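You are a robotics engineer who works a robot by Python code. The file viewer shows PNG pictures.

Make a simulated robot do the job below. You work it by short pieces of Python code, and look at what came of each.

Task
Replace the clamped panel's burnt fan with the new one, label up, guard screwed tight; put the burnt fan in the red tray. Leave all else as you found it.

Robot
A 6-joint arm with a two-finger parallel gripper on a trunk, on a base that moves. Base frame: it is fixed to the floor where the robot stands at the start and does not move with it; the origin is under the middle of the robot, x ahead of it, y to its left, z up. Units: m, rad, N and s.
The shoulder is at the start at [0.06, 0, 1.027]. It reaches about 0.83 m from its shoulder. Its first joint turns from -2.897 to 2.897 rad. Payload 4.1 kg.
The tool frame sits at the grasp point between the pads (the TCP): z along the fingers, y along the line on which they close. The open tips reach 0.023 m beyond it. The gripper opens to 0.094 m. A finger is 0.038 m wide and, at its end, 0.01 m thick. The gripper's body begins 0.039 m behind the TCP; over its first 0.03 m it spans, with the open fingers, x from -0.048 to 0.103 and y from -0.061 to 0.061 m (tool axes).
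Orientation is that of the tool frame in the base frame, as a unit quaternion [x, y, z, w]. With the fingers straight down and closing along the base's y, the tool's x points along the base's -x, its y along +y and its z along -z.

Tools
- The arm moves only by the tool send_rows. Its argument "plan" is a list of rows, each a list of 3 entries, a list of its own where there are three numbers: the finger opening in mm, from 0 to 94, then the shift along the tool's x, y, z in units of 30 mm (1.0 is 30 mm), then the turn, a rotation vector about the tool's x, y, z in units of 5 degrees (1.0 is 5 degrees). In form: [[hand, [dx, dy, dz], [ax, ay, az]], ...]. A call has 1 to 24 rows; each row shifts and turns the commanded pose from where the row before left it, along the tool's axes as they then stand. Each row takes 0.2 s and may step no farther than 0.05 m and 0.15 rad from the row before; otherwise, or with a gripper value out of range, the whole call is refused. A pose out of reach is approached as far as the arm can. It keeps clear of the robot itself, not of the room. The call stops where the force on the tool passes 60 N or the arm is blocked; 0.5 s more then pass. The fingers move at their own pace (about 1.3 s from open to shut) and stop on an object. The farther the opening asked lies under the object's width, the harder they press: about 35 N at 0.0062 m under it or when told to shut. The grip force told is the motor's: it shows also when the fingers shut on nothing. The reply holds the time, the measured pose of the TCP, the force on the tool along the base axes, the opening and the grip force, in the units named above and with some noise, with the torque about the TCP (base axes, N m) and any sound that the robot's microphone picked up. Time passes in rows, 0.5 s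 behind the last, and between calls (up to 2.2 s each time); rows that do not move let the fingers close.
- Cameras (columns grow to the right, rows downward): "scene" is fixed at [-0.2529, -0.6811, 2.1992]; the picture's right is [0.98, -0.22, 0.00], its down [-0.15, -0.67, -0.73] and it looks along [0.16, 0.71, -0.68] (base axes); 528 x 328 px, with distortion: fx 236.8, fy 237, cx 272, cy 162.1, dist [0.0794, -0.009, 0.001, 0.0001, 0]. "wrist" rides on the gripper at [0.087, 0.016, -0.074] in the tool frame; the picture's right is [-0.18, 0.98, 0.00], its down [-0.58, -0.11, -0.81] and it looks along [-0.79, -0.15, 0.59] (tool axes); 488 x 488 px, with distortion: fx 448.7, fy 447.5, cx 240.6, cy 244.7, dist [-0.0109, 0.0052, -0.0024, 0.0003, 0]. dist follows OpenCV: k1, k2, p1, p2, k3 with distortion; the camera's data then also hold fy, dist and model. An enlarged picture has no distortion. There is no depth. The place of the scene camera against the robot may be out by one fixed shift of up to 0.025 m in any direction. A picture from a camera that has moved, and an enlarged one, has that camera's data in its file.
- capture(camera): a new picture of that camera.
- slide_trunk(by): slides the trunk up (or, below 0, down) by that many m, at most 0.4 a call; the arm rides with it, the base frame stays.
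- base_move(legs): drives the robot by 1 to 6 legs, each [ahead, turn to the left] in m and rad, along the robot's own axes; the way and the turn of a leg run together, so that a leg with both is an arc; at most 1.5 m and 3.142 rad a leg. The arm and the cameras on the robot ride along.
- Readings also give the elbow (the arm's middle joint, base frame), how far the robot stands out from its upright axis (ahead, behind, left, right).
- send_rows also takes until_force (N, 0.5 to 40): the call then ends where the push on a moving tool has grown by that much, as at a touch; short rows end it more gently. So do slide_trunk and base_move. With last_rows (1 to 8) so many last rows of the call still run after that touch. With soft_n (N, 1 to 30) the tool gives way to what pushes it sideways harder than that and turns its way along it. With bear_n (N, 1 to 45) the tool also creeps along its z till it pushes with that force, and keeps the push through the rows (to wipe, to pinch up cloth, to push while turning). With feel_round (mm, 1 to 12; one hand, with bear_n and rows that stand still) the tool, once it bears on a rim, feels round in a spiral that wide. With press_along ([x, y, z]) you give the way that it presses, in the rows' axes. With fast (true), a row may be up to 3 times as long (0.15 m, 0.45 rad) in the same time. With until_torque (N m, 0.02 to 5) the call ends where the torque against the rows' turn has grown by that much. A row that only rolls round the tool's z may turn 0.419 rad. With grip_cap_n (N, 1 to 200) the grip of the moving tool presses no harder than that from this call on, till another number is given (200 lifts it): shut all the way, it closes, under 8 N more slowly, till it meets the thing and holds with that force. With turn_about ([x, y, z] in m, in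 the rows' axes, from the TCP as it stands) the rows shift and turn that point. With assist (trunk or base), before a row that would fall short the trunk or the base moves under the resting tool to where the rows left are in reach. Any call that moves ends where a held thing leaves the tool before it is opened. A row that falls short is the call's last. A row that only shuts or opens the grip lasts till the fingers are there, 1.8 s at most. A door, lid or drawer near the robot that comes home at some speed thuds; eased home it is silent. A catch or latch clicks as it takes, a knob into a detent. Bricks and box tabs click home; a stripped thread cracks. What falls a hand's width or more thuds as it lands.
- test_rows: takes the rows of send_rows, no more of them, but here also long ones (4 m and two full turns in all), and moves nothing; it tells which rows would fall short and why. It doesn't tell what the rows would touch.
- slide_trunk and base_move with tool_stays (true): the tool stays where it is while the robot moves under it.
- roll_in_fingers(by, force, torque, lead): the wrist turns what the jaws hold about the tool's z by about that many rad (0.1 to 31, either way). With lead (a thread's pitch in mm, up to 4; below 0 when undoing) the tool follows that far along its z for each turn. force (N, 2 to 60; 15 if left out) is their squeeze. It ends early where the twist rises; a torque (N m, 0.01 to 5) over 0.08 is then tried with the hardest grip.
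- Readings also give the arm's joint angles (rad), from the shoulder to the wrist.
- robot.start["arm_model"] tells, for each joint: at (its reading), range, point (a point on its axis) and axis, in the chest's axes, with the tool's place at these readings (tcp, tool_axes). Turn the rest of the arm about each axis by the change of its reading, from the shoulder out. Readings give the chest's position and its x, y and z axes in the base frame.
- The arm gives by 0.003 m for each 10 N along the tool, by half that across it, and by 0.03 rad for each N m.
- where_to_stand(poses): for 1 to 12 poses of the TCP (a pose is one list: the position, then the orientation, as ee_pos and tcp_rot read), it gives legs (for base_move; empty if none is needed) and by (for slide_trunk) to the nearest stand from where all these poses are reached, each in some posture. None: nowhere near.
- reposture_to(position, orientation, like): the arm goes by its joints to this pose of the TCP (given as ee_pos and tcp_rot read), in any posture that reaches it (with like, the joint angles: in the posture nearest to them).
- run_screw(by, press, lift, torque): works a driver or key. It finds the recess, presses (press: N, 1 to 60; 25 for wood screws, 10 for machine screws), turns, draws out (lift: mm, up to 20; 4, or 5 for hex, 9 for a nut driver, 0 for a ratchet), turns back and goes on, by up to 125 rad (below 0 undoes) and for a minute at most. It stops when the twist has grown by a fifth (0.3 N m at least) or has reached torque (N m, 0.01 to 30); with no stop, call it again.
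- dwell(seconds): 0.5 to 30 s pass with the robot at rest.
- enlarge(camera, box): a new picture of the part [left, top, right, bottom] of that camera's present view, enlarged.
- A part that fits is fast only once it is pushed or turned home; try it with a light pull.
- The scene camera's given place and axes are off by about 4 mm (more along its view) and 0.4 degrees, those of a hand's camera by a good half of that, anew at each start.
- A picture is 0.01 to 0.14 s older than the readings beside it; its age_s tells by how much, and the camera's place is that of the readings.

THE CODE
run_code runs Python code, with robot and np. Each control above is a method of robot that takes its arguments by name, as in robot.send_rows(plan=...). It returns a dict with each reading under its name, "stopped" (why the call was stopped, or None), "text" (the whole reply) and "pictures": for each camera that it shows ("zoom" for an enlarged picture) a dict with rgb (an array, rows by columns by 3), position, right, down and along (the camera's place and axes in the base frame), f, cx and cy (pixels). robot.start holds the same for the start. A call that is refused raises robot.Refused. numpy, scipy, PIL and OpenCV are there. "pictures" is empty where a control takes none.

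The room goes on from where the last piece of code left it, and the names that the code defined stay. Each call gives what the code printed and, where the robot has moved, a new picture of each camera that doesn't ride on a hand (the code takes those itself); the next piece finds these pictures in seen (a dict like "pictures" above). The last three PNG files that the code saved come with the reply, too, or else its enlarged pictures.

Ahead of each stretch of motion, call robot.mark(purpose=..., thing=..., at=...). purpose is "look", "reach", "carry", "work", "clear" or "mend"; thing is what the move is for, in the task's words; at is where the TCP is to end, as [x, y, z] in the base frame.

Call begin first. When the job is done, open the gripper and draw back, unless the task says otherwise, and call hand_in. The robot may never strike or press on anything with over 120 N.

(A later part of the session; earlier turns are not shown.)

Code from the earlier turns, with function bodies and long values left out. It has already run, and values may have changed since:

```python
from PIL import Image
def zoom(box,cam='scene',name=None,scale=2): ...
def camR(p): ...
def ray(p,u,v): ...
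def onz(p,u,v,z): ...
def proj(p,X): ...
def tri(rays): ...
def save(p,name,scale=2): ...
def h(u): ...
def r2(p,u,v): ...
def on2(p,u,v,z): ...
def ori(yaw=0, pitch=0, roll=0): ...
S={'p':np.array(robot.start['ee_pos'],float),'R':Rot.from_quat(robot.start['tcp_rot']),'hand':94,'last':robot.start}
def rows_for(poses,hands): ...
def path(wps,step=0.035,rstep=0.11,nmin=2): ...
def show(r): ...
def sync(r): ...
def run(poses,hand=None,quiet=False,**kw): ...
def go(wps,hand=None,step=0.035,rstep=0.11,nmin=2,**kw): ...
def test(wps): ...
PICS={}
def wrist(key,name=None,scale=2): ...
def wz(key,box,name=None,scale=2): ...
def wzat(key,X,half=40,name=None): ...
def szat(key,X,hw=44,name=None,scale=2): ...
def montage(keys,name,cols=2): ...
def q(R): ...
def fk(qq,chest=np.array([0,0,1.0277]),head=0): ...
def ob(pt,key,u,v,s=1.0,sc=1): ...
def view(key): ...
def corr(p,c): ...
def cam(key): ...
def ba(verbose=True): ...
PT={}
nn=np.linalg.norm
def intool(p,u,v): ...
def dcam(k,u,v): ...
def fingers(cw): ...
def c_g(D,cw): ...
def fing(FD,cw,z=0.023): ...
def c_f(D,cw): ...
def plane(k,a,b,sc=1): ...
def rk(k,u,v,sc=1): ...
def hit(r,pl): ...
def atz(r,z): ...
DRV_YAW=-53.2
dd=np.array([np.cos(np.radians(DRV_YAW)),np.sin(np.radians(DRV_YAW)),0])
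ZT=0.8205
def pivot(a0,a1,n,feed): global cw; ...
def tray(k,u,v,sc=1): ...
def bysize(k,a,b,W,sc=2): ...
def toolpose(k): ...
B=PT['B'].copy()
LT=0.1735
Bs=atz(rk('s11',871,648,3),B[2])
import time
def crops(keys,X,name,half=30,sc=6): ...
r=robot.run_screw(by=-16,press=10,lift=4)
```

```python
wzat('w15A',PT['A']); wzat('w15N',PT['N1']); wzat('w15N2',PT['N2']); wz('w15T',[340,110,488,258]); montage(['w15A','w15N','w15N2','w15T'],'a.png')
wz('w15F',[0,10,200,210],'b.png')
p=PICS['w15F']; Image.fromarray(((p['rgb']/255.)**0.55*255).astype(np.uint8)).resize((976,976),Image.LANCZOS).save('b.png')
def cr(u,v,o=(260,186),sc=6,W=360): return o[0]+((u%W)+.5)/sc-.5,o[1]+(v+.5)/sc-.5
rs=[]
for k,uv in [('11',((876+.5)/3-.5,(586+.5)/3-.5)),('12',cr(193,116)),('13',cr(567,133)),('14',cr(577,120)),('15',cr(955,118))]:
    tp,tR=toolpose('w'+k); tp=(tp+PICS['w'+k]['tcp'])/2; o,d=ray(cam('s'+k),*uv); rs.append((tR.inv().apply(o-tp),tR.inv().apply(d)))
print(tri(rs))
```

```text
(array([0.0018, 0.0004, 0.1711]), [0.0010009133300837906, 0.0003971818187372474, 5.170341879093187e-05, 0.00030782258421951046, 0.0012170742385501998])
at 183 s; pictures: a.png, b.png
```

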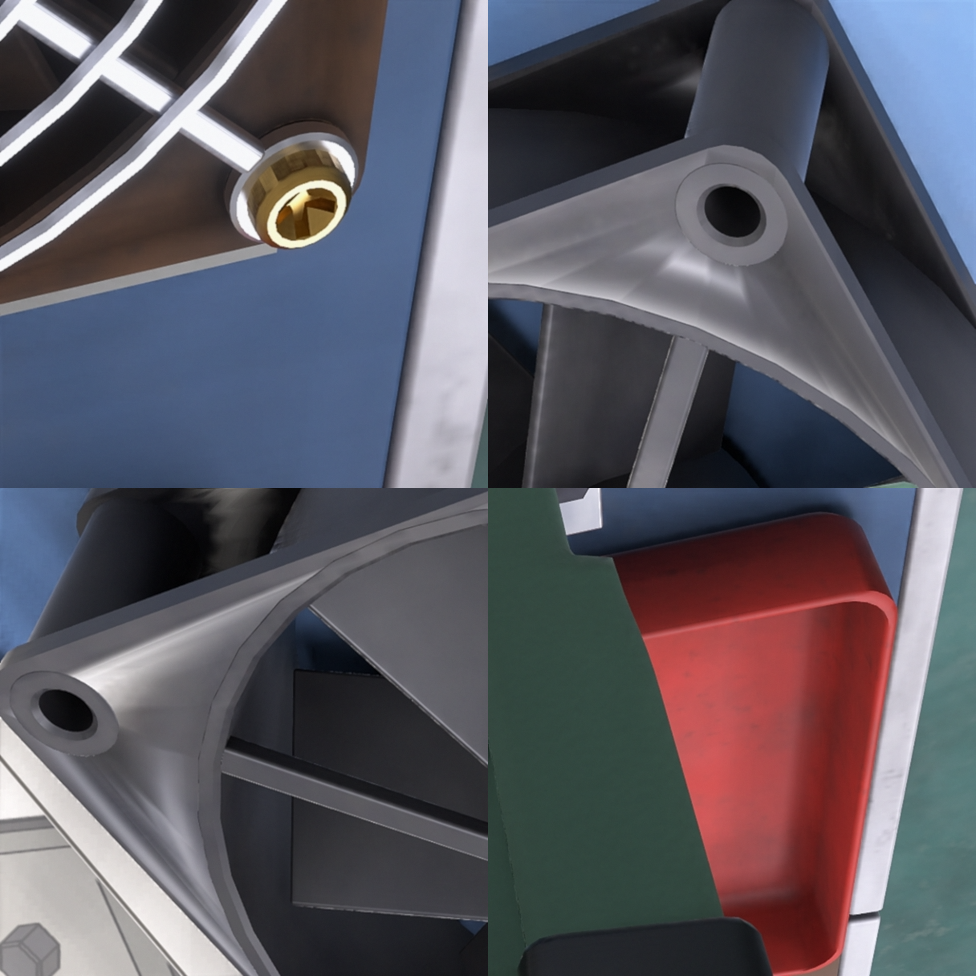

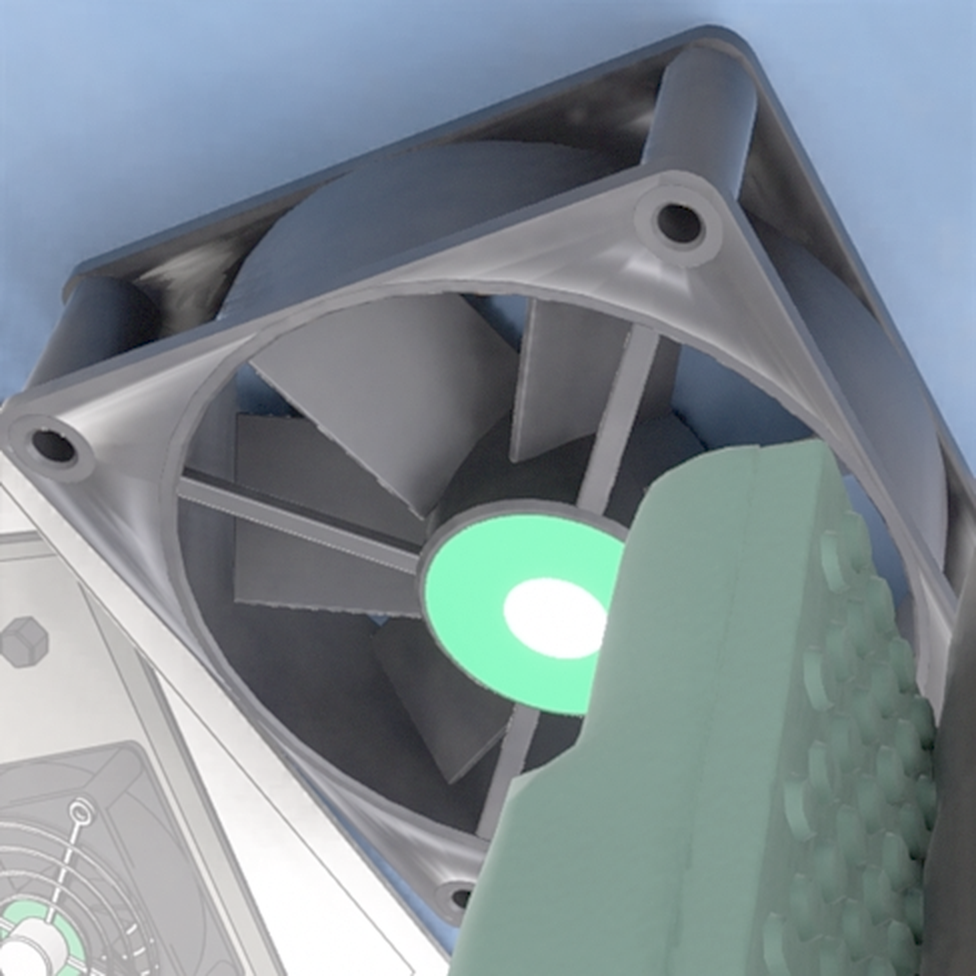

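```python
ob('A','w15A',307,214,1.5);ob('N1','w15N',732,211,1.5);ob('N2','w15N2',64,712,1.5);ob('NC','w15F',558,618,1,2)
V=ba(False); print(PT['A'],PT['B'],PT['C'],PT['D'],PT['N1'],PT['N2'],PT['N4'],PT['NC']); print({k:(v*1e3).round(2) for k,v in V.items()})
A=PT['A'].copy(); B=PT['B'].copy()
TIP=np.array([0.0018,0.0004,0.172])
RA=ori(-45); pa=A+[0,0,0.006]-RA.apply(TIP)
robot.mark(purpose='carry',thing='screwdriver to the near guard screw',at=pa.tolist())
r=go([([0.580,0.038,1.079],ori(92)),([0.52,0.072,1.09],ori(27)),(pa+[0.004,-0.002,0.018],ori(-38)),(pa,RA)],step=0.015,rstep=0.145)
szat('s16',A+[0,0,0.035],hw=8,name='b.png',scale=3); wrist('w16','a.png',1)
tp,tR=toolpose('w16'); print(tp+tR.apply(TIP)-A, np.array(r['ee_pos'])+tR.apply(TIP)-A)
```

```text
cost 51.97102153902072 n 86
w [-2.1765  0.6547  6.8709 -0.4772  1.2142  0.4282] [0.2694 0.3169 0.2678 0.8096 0.8908 0.8759]
s [-17.996    3.8602  -6.0863   2.2007  -1.333   -1.7989] [2.7024 3.0377 2.8524 1.7073 1.8954 1.0849]
big [('K0', 's1blk', [-0.7, 2.1])]
[0.4568 0.1099 0.8819] [0.5846 0.0342 0.8818] [0.4829 0.0081 0.8775] [0.5588 0.1358 0.8775] [0.6551 0.116  0.8583] [0.7548 0.149  0.8584] [0.6222 0.2165 0.8581] [0.6883 0.1824 0.8592]
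{'w0': array([ 0.05,  0.06,  0.  , -0.31,  0.26, -0.04]), 'w1': array([ 0.3 , -0.1 ,  0.16,  0.52,  1.25, -0.28]), 'w13': array([ 0.11, -0.06,  0.12,  0.12,  0.43,  0.35]), 'w15': array([-0.02, -0.13, -0.01,  0.46, -0.  , -0.11]), 'w2': array([-0.26,  0.46, -0.12, -1.5 , -1.04, -0.13]), 'w3': array([-0.07, -0.03, -0.11,  0.2 , -0.23, -0.13]), 'w4': array([-0.09, -0.08,  0.01,  0.1 , -0.13, -0.1 ]), 'w6': array([-0.18,  0.05, -0.11,  0.16, -0.98, -0.06]), 'w8': array([ 0.22, -0.08,  0.13,  0.11,  0.63,  0.51])}
t 187.7 stop None pos [0.4577, 0.1082, 1.06] cmd [0.4578 0.1084 1.0599] rot err [ 0.09  0.21 -0.03] F [-1.1, 1.0, -0.9] M [0.0, -0.01, -0.02] w 0.0313 gf 33.9 q [-0.389, -0.251, 0.0, 2.234, 0.002, 1.159, 1.176]
   > joints allow a turn about the tool's z of: [1.745, -4.189]
[ 0.0011 -0.0002  0.0069] [-0.0003 -0.0002  0.0061]
at 188 s; pictures: scene, b.png, a.png
```

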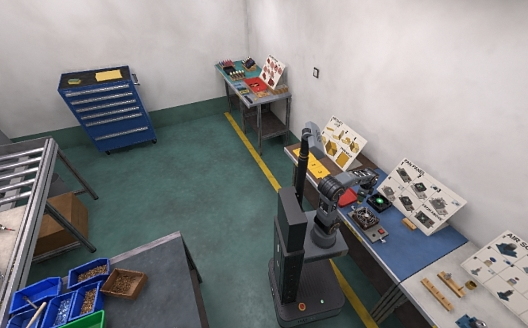

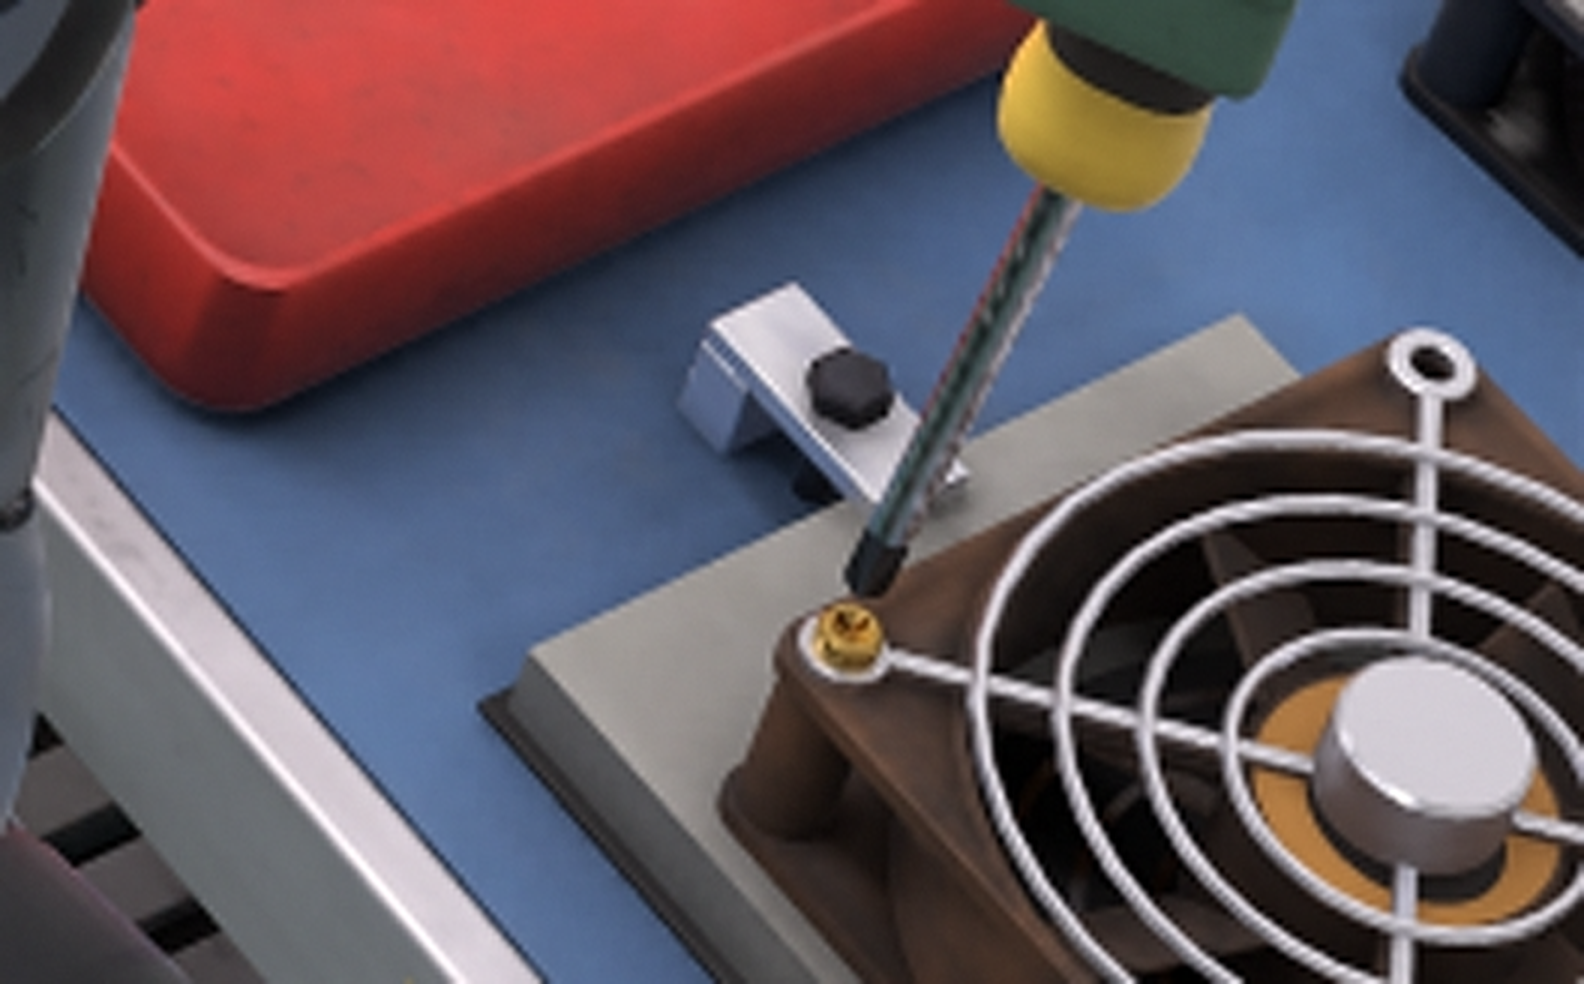

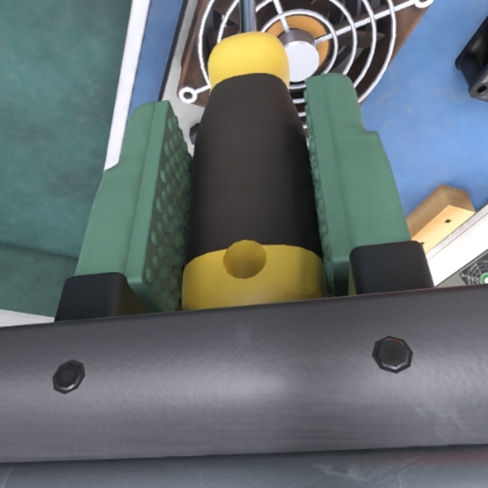

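```python
print(atz(rk('s16',867,583,3),A[2]+0.0075)-atz(rk('s16',851,622,3),A[2]))
wzat('w16C',PT['C']); wzat('w16K',PT['K1']); wz('w16Kn',[255,15,335,95]); montage(['w16C','w16K','w16Kn'],'a.png')
robot.mark(purpose='work',thing='near guard screw: undo',at=[A[0],A[1],A[2]+LT])
def brief(r):
    print({k:r[k] for k in r if k not in ('text','pictures','elbow','trunk travel left (down, up)','robot x, y, heading','stands out','chest position','chest axes')})
tot=0; keys=['s16']
for i in range(2):
    r=robot.run_screw(by=-25,press=10,lift=4); brief(r); sync(r); tot+=r['turned']
    k='s17_%d'%i; szat(k,A+[0,0,0.035],hw=8); keys.append(k)
    if r['stopped']: break
print(tot); crops(keys,A,'b.png'); wrist('w17','c.png',1)
```

```text
[0.0009 0.0009 0.0075]
{'stopped': None, 'clock': 243.8, 'ee_pos': [0.456, 0.1088, 1.0589], 'tcp_rot': [0.975, -0.222, -0.006, -0.001], 'force': [0.3, 1.5, -0.6], 'moment': [0.02, -0.02, -0.02], 'grip_width': 0.0313, 'gripper_force': 34.0, 'joint angles': [-0.391, -0.25, 0.0, 2.239, 0.01, 1.161, -2.304], 'turned': -6.685}
{'stopped': None, 'clock': 289.1, 'ee_pos': [0.4577, 0.1093, 1.0584], 'tcp_rot': [0.923, -0.385, -0.011, -0.006], 'force': [0.0, 0.4, 0.2], 'moment': [0.03, -0.01, 0.03], 'grip_width': 0.0313, 'gripper_force': 33.4, 'joint angles': [-0.38, -0.251, 0.0, 2.236, 0.023, 1.166, -1.977], 'turned': -15.917}
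-22.602
s16 origin 254 179
s17_0 origin 254 179
s17_1 origin 254 179
at 289 s; pictures: scene, a.png, b.png, c.png
```

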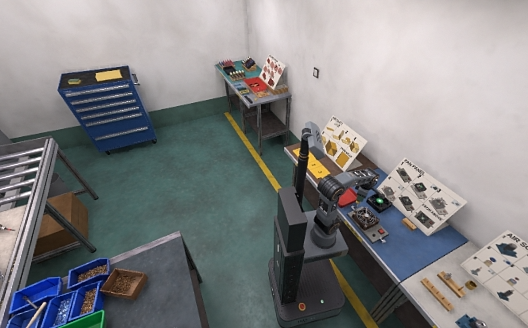

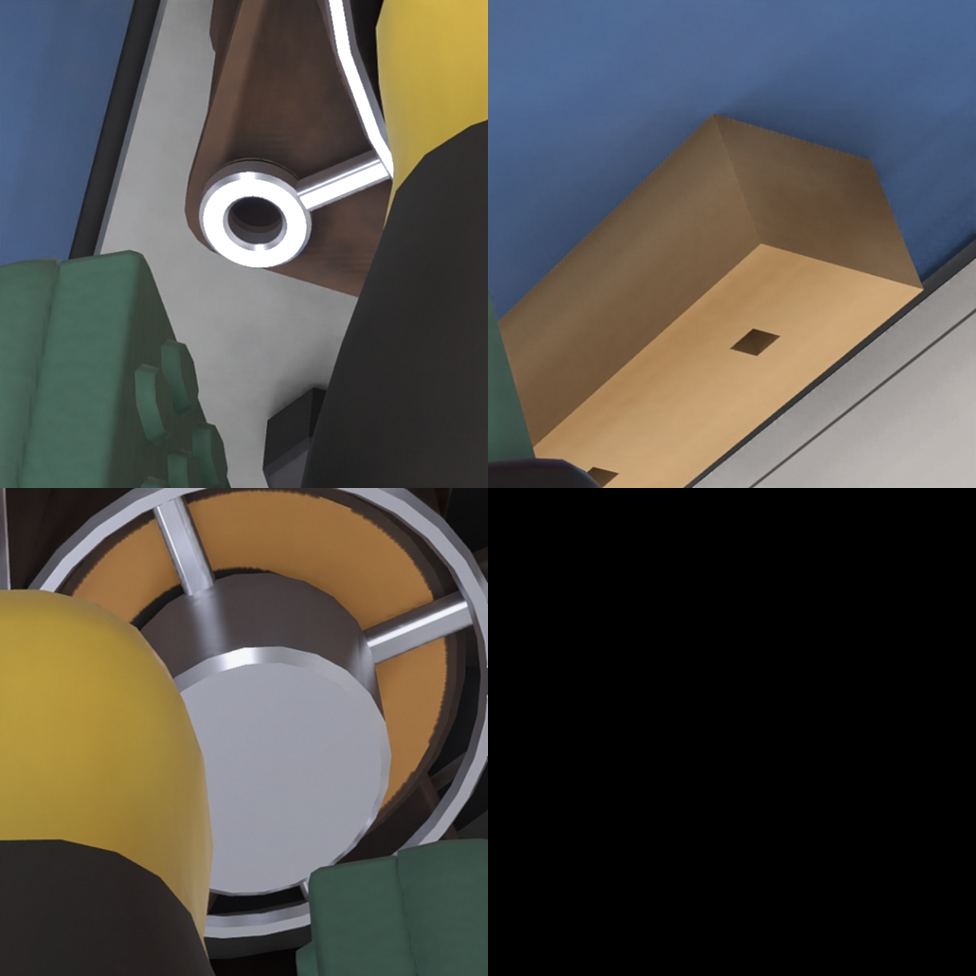

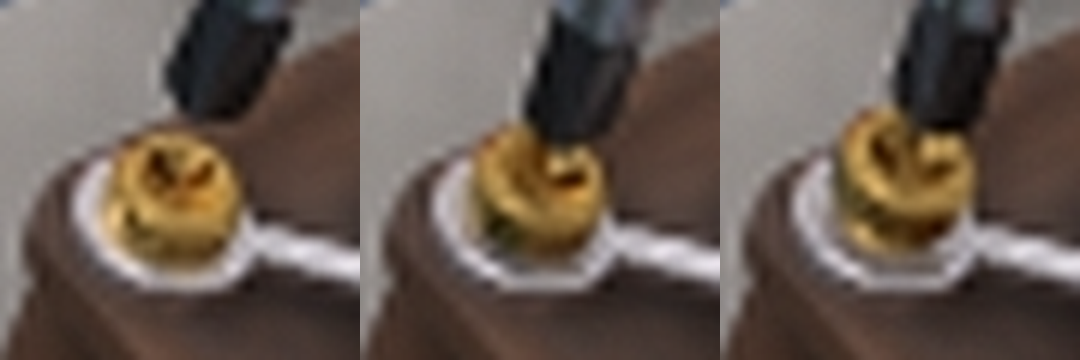

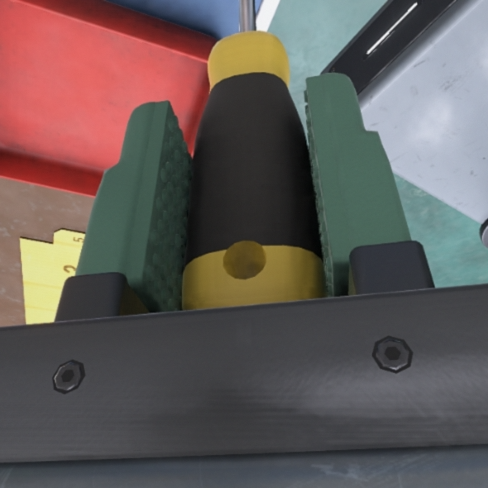

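```python
ob('C','w16C',256.5,219,1.5);ob('H1','w16K',755,342);ob('K1','w16K',762,243);ob('K4','w16K',923,289);ob('K0','w16K',717,114)
r=robot.run_screw(by=-15.5,press=10,lift=4); brief(r); sync(r)
szat('s18',A+[0,0,0.035],hw=8); crops(['s16','s17_1','s18'],A,'b.png'); wrist('w18','c.png',1)
V=ba(False); print(PT['H1'],PT['H2'])
```

```text
{'stopped': None, 'clock': 336.2, 'ee_pos': [0.4583, 0.1082, 1.0553], 'tcp_rot': [-0.702, 0.712, 0.008, 0.005], 'force': [-0.1, 0.4, -1.1], 'moment': [-0.01, 0.02, -0.03], 'grip_width': 0.0313, 'gripper_force': 33.4, 'joint angles': [-0.379, -0.253, 0.0, 2.246, 0.024, 1.145, -1.185], 'turned': -15.464}
s16 origin 254 179
s17_1 origin 254 179
s18 origin 254 179
cost 57.166822862300016 n 91
w [-2.2362  0.7996  6.8757  0.13    1.3767 -0.1874] [0.2206 0.2998 0.2566 0.743  0.7568 0.8099]
s [-17.0502   4.5165  -6.2256   2.51    -1.8093  -1.9294] [2.6545 3.0178 2.8394 1.6956 1.8767 1.0612]
big [('K0', 's1blk', [-0.7, 2.1])]
[0.7751 0.0076 0.8485] [ 0.785  -0.0311  0.8485]
at 336 s; pictures: scene, b.png, c.png
```

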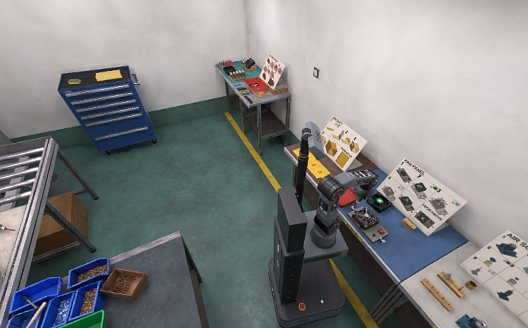

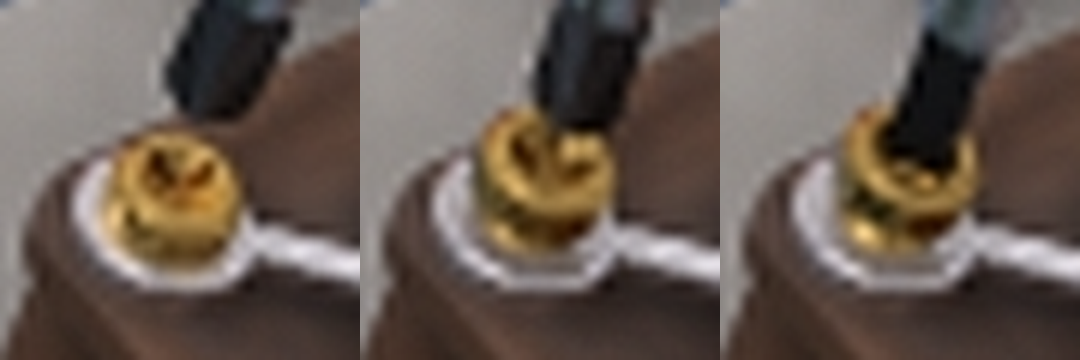

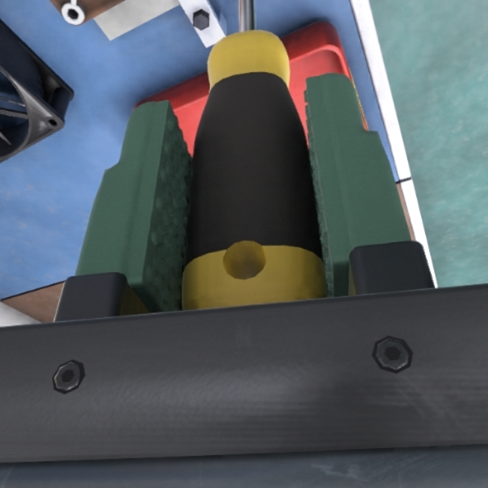

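```python
nrm=np.array([-dd[1],dd[0],0])
tipspot=np.array([0.8243,-0.1625,ZT])-0.012*nrm-0.004*dd
def tipwp(t,R): return (np.array(t)-R.apply(TIP),R)
wps=[tipwp(A+[0.001,-0.001,0.022],ori(84)),tipwp([0.55,0.03,0.925],ori(30,6)),tipwp([0.72,-0.10,0.89],ori(-28,22)),tipwp(tipspot+[0,0,0.004],ori(DRV_YAW,35))]
ps=path(wps,step=0.03,rstep=0.14); print(len(ps))
for p_,R_ in ps[:5]+ps[-4:]: print(p_,p_+R_.apply(TIP))
t=robot.test_rows(plan=rows_for(ps,[0]*len(ps))[:24]); print(t['text'])
if 'every row' in t['text']:
    robot.mark(purpose='carry',thing='screwdriver back to the mat',at=(tipspot-0.175*dd+[0,0,0.025]).tolist())
    r=run(ps)
    szat('s19',[0.76,-0.1,0.88],hw=40,name='b.png'); wrist('w19','c.png',1)
```

```text
21
[0.4583 0.1099 1.0678] [0.4575 0.1097 0.8958]
[0.459  0.11   1.0786] [0.4589 0.1092 0.9066]
[0.464  0.1038 1.0843] [0.4655 0.1052 0.9123]
[0.4733 0.0922 1.0887] [0.4767 0.0956 0.9168]
[0.4858 0.077  1.092 ] [0.4912 0.0821 0.9201]
[ 0.7066 -0.0822  1.0167] [ 0.7667 -0.1355  0.8646]
[ 0.7287 -0.0862  0.9938] [ 0.7888 -0.1512  0.8463]
[ 0.7457 -0.0883  0.9752] [ 0.8049 -0.1619  0.8315]
[ 0.7538 -0.0889  0.9664] [ 0.8123 -0.1665  0.8245]
every row is in reach
t 341.0 stop None pos [0.7534, -0.0869, 0.9679] cmd [ 0.7538 -0.0889  0.9664] rot err [ 0.1  -0.3   0.32] F [0.6, 0.0, 0.0] M [0.03, 0.03, 0.03] w 0.0313 gf 33.1 q [0.017, 0.55, 0.0, 1.625, -0.763, 0.709, 1.438]
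   > joints allow a turn about the tool's z of: [1.571, -4.363]
at 341 s; pictures: scene, b.png, c.png
```

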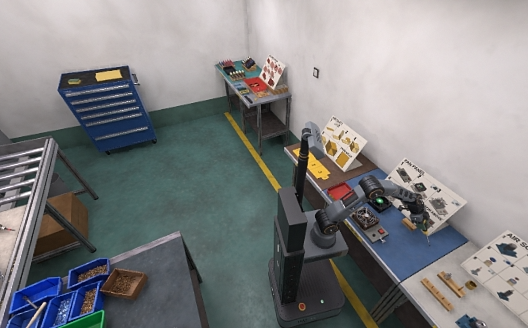

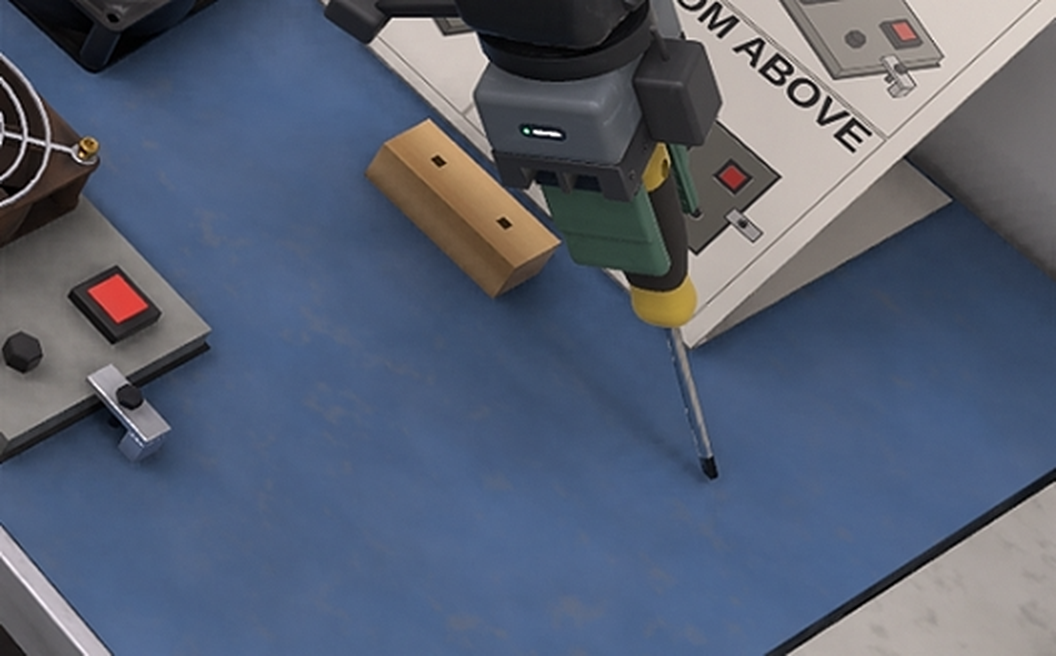

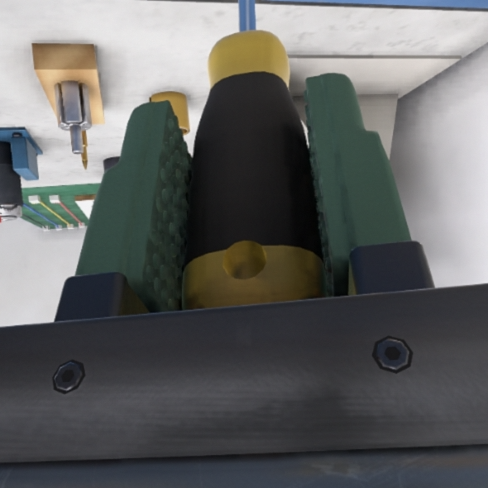

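```python
def laydown(tipspot,zend=0.852,L0=0.172):
    ps=[]; n=12
    w=np.ones(n); w[0]=.4; w[1]=.8; w[-1]=.35; w[-2]=.7; s=np.cumsum(w)/w.sum()
    e0=np.radians(55.6); e1=np.arcsin((zend-ZT)/L0)
    for x in s:
        e=e0+(e1-e0)*x
        ps.append((tipspot-L0*np.cos(e)*dd+[0,0,L0*np.sin(e)],ori(DRV_YAW,35*(1-x))))
    return ps
ps=[(S['p']-[0,0,0.003],S['R']),(S['p']-[0,0,0.005],S['R'])]+laydown(tipspot)
r=run(ps,hand=0,grip_cap_n=8)
szat('s20',[0.76,-0.08,0.84],hw=30,name='b.png'); wrist('w20','a.png')
```

```text
t 344.2 stop None pos [0.7117, -0.0285, 0.8532] cmd [ 0.711  -0.0311  0.852 ] rot err [-0.   -0.26  0.22] F [0.5, -0.4, -0.7] M [-0.08, -0.07, 0.01] w 0.0317 gf 8.1 q [0.059, 0.747, 0.0, 1.569, 0.0, 0.82, 0.866]
   > joints allow a turn about the tool's z of: [2.094, -3.84]
at 344 s; pictures: scene, b.png, a.png
```

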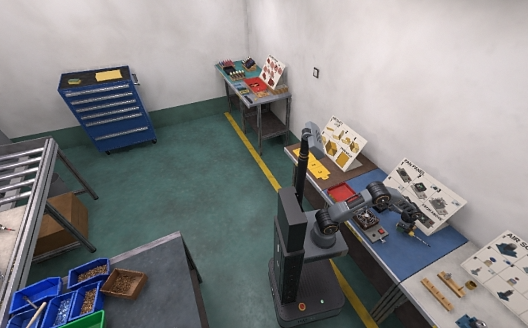

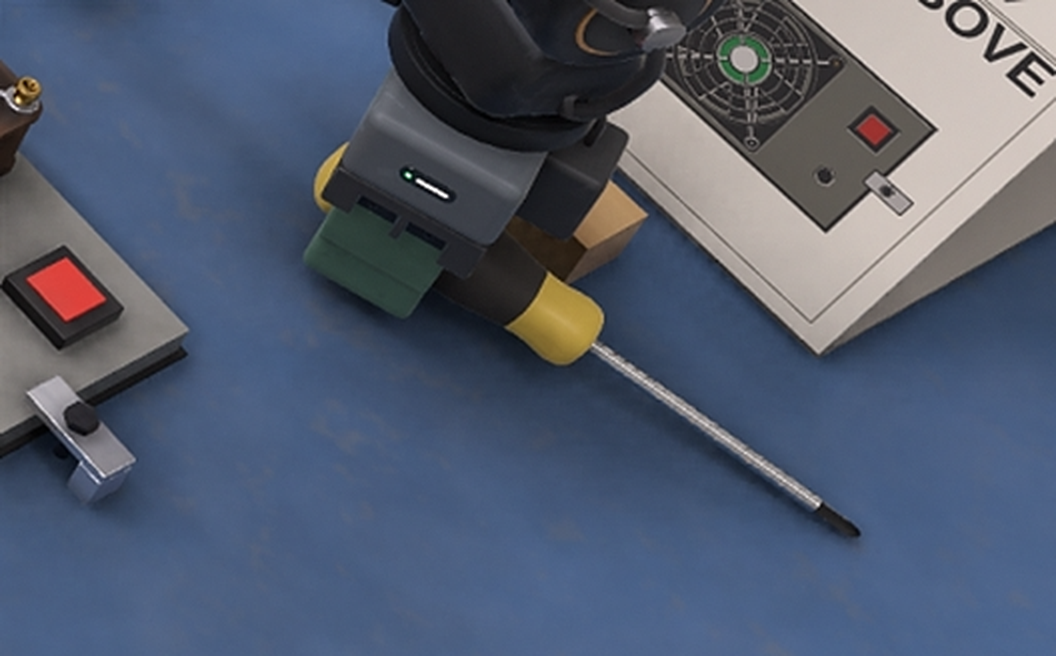

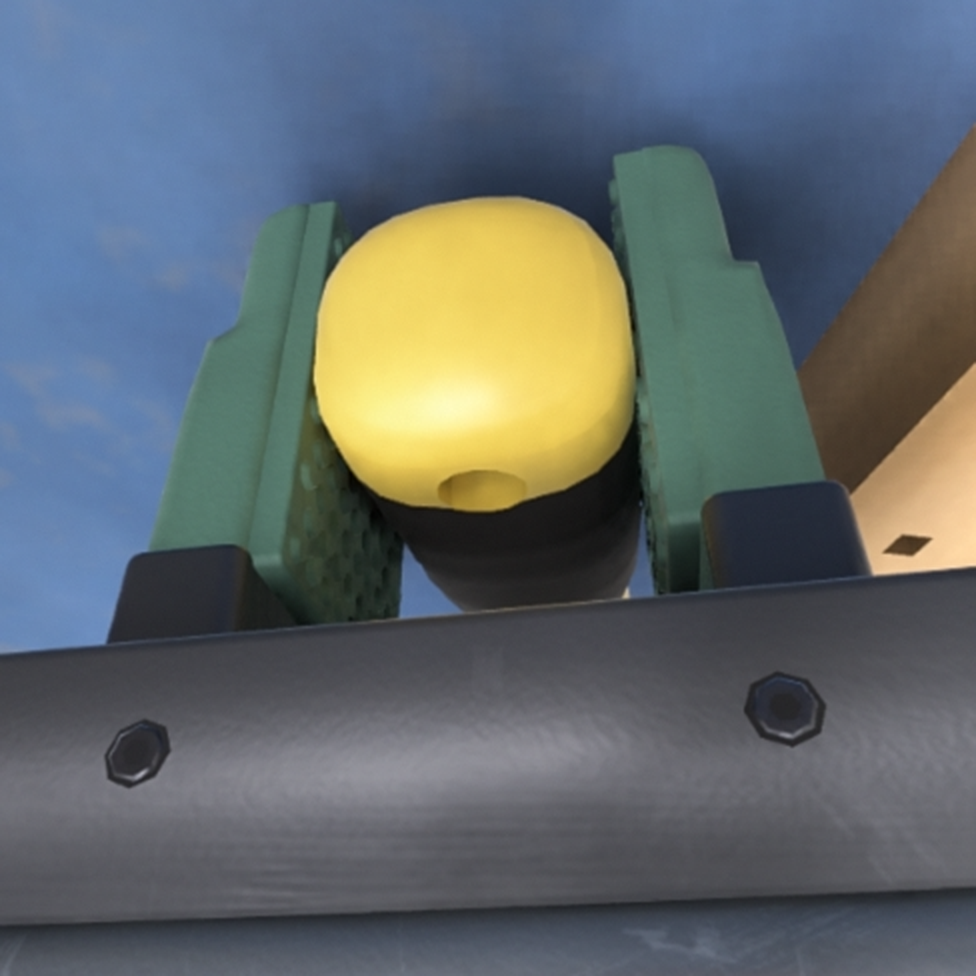

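```python
q0=S['p'].copy(); q0[2]=0.8435
r=go([(q0,S['R'])],step=0.005,quiet=True)
robot.mark(purpose='clear',thing='screwdriver',at=(q0+[0,0,0.05]).tolist())
r=run([(q0,S['R'])]*2,hand=[37,43],grip_cap_n=200)
r=go([(q0+[-0.003,0.004,0.05],S['R'])],step=0.025,quiet=True)
SY=-30.6
robot.mark(purpose='reach',thing='far guard screw',at=[B[0],B[1],0.903])
r=go([([0.66,0.0,0.93],ori(-44)),([B[0]+0.008,B[1]-0.003,0.93],ori(-32)),([B[0],B[1],0.917],ori(SY))],hand=20,step=0.025)
wrist('w21','a.png'); wzat('w21B',B+[0,0,0.003],60,'b.png'); szat('s21',[0.68,-0.03,0.84],hw=36,name='c.png')
```

```text
t 346.3 stop None pos [0.7107, -0.0298, 0.8447] cmd [ 0.711  -0.0311  0.8435] rot err [-0.15 -0.31  0.33] F [0.2, -0.6, -0.1] M [0.02, -0.06, 0.0] w 0.0426 gf 0.0 q [0.061, 0.761, 0.0, 1.573, -0.002, 0.801, 0.867]
   > mean force: [-0.03, 0.11, 0.1]
   > joints allow a turn about the tool's z of: [2.094, -3.84]
t 349.7 stop None pos [0.5833, 0.036, 0.9176] cmd [0.5846 0.0342 0.917 ] rot err [-0.06 -0.22 -0.03] F [0.1, 0.4, -1.0] M [0.06, 0.04, -0.02] w 0.0199 gf 0.1 q [-0.089, 0.302, 0.0, 2.084, -0.003, 0.752, 0.632]
   > joints allow a turn about the tool's z of: [2.269, -3.491]
at 350 s; pictures: scene, a.png, b.png, c.png
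```

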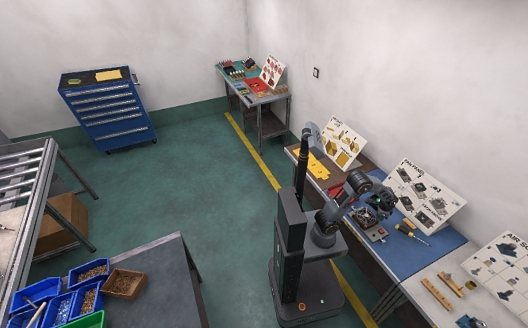

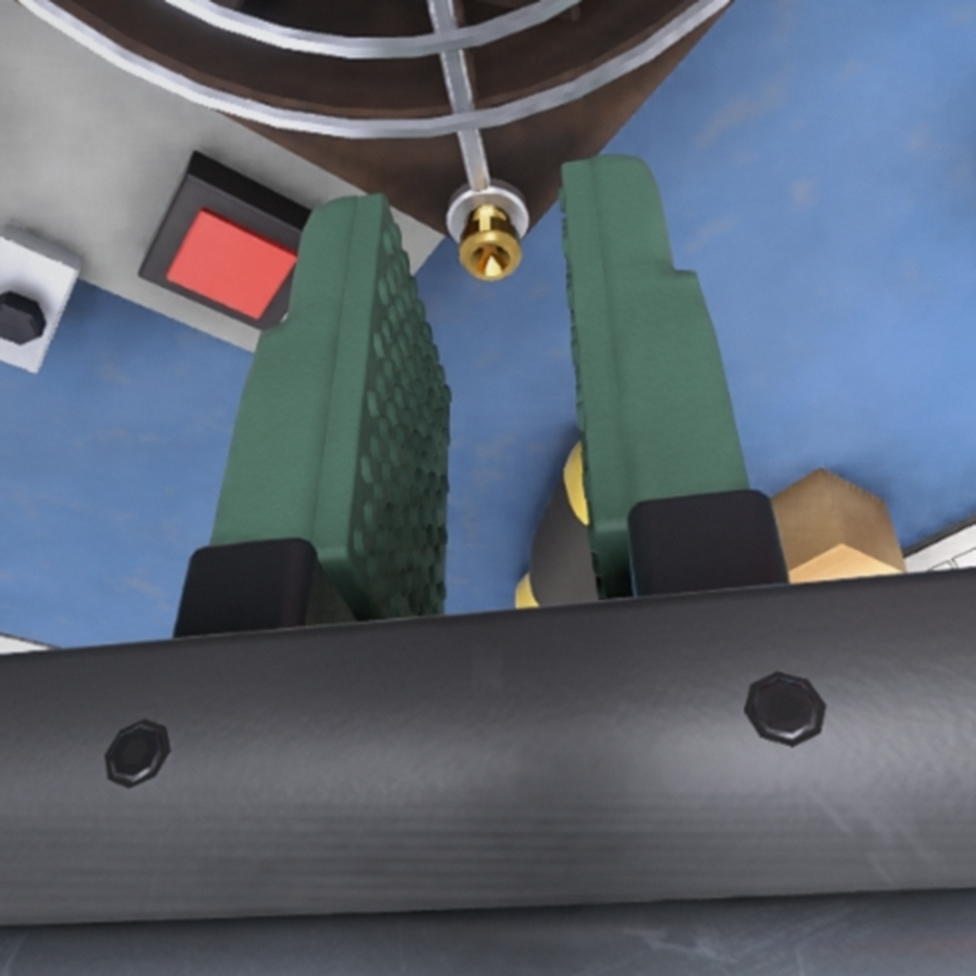

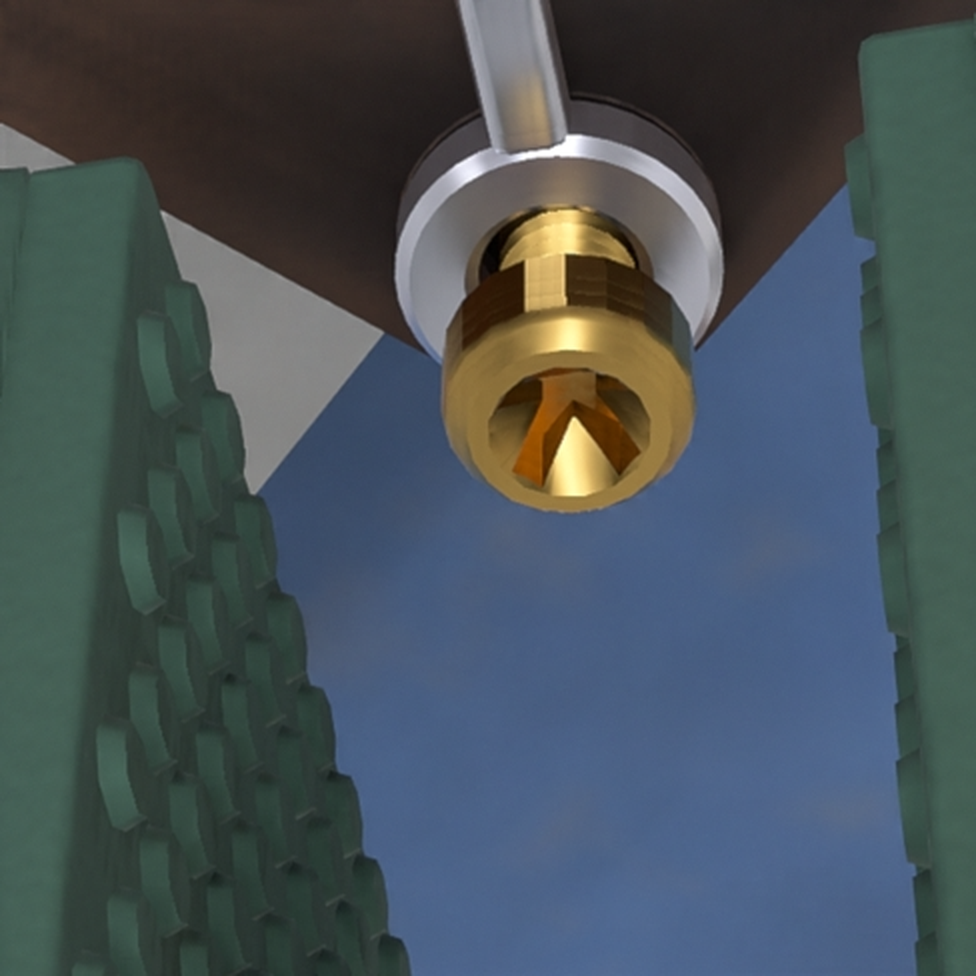

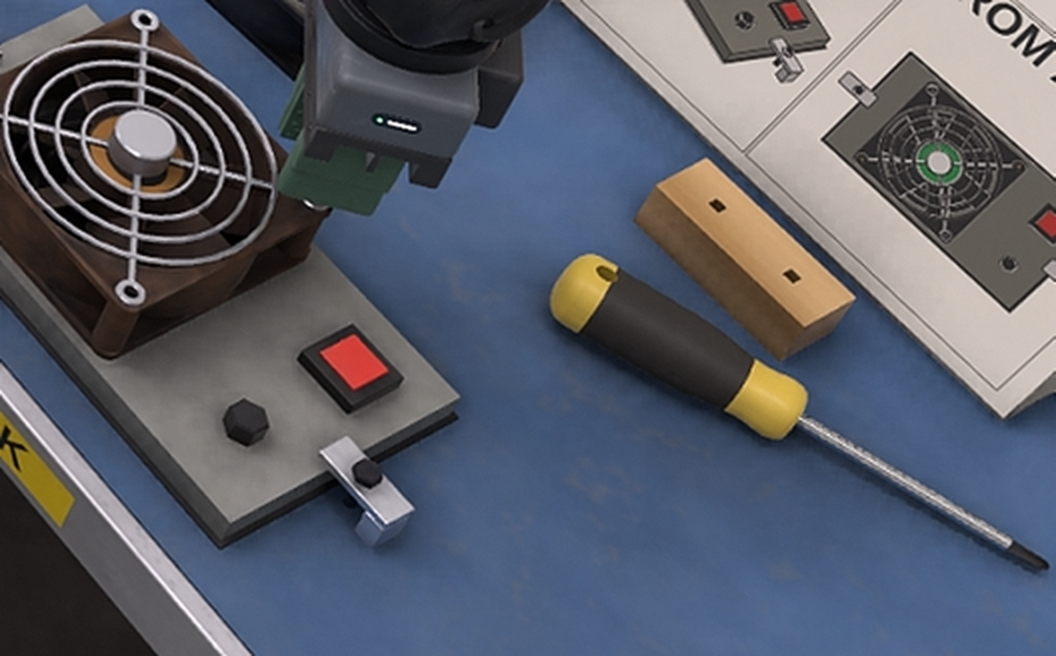

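```python
def intool(k,X):
    tp,tR=toolpose(k); return tR.inv().apply(np.array(X)-tp)
hb=atz(rk('w21B',569,432,2),0.8849); eb=atz(rk('w21B',559,273,2),0.8775)
tp,tR=toolpose('w21'); print(hb,eb,tp,intool('w21',hb))
print('head d',nn(atz(rk('w21B',442,400,2),0.8833)-atz(rk('w21B',696,400,2),0.8833)),'eye',nn(atz(rk('w21B',395,270,2),0.877)-atz(rk('w21B',723,268,2),0.877)))
e=hb-tp; tgt=S['p']+[e[0],e[1],0]; tgt[2]=0.9015
r=go([(tgt,S['R'])],step=0.004,until_force=4)
wrist('w22'); wzat('w22B',hb,60)
print(intool('w22',hb))
robot.mark(purpose='work',thing='far guard screw: pinch and draw out',at=(tgt+[0,0,0.06]).tolist())
r=run([(S['p'],S['R'])]*2,hand=0,grip_cap_n=20)
wrist('w23'); wzat('w23B',hb,60); montage(['w22B','w23B'],'a.png')
```

```text
[0.5854 0.0346 0.8849] [0.5843 0.0351 0.8775] [0.5838 0.0368 0.9177] [-0.0024 -0.0011  0.0328]
head d 0.009104666430624159 eye 0.01202758344062336
t 351.2 stop None pos [0.5867, 0.0324, 0.9021] cmd [0.5862 0.0319 0.9015] rot err [-0.06 -0.22 -0.03] F [-0.5, -1.1, -0.8] M [-0.02, -0.01, 0.0] w 0.0199 gf 0.0 q [-0.08, 0.34, 0.0, 2.084, -0.003, 0.714, 0.623]
   > joints allow a turn about the tool's z of: [2.269, -3.491]
[0.0014 0.0011 0.0187]
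t 352.6 stop None pos [0.5868, 0.0328, 0.902] cmd [0.5862 0.0319 0.9015] rot err [-0.06 -0.22  0.22] F [0.6, -0.2, 0.8] M [0.01, -0.02, 0.03] w 0.0079 gf 25.8 q [-0.082, 0.34, 0.0, 2.084, -0.003, 0.714, 0.618]
   > mean force: [-0.14, -0.08, -0.01]
   > joints allow a turn about the tool's z of: [2.269, -3.491]
at 353 s; pictures: scene, a.png
```

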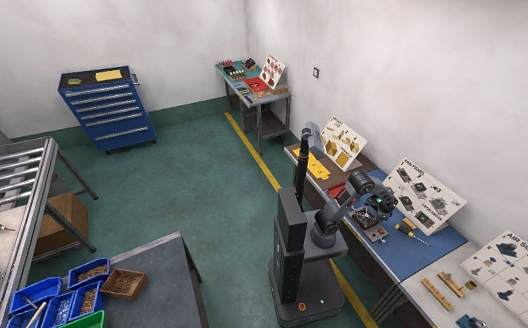

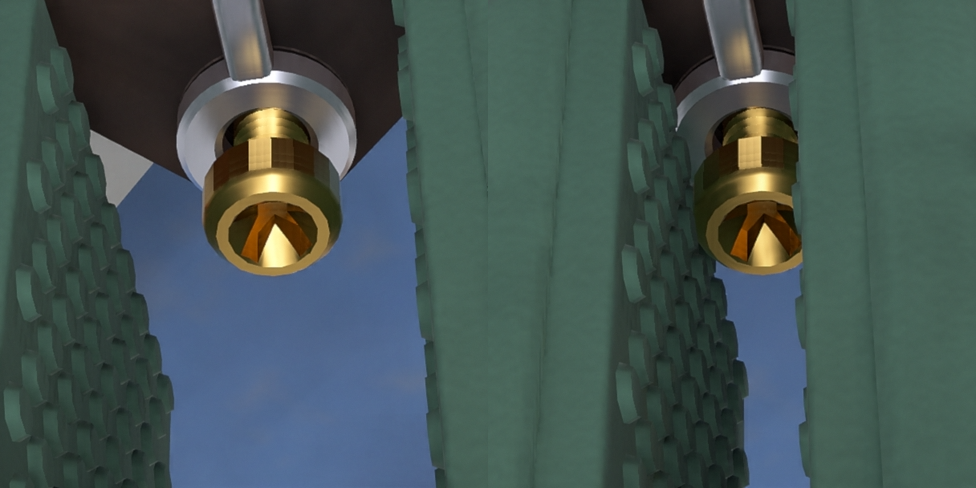

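```python
pB=S['p'].copy()
r=go([(pB+[0,0,0.052],S['R'])],step=0.005,until_force=7)
wrist('w24','a.png'); wz('w24S',[180,20,320,160],'b.png'); szat('s24',B+[0,0,0.03],hw=8,name='c.png')
```

```text
t 355.3 stop None pos [0.5848, 0.0329, 0.9547] cmd [0.5862 0.0319 0.9535] rot err [-0.2  -0.3   0.11] F [0.1, 0.0, 0.0] M [0.02, -0.01, 0.02] w 0.0078 gf 25.4 q [-0.084, 0.23, 0.0, 2.047, -0.003, 0.86, 0.62]
   > joints allow a turn about the tool's z of: [2.269, -3.491]
at 355 s; pictures: scene, a.png, b.png, c.png
```

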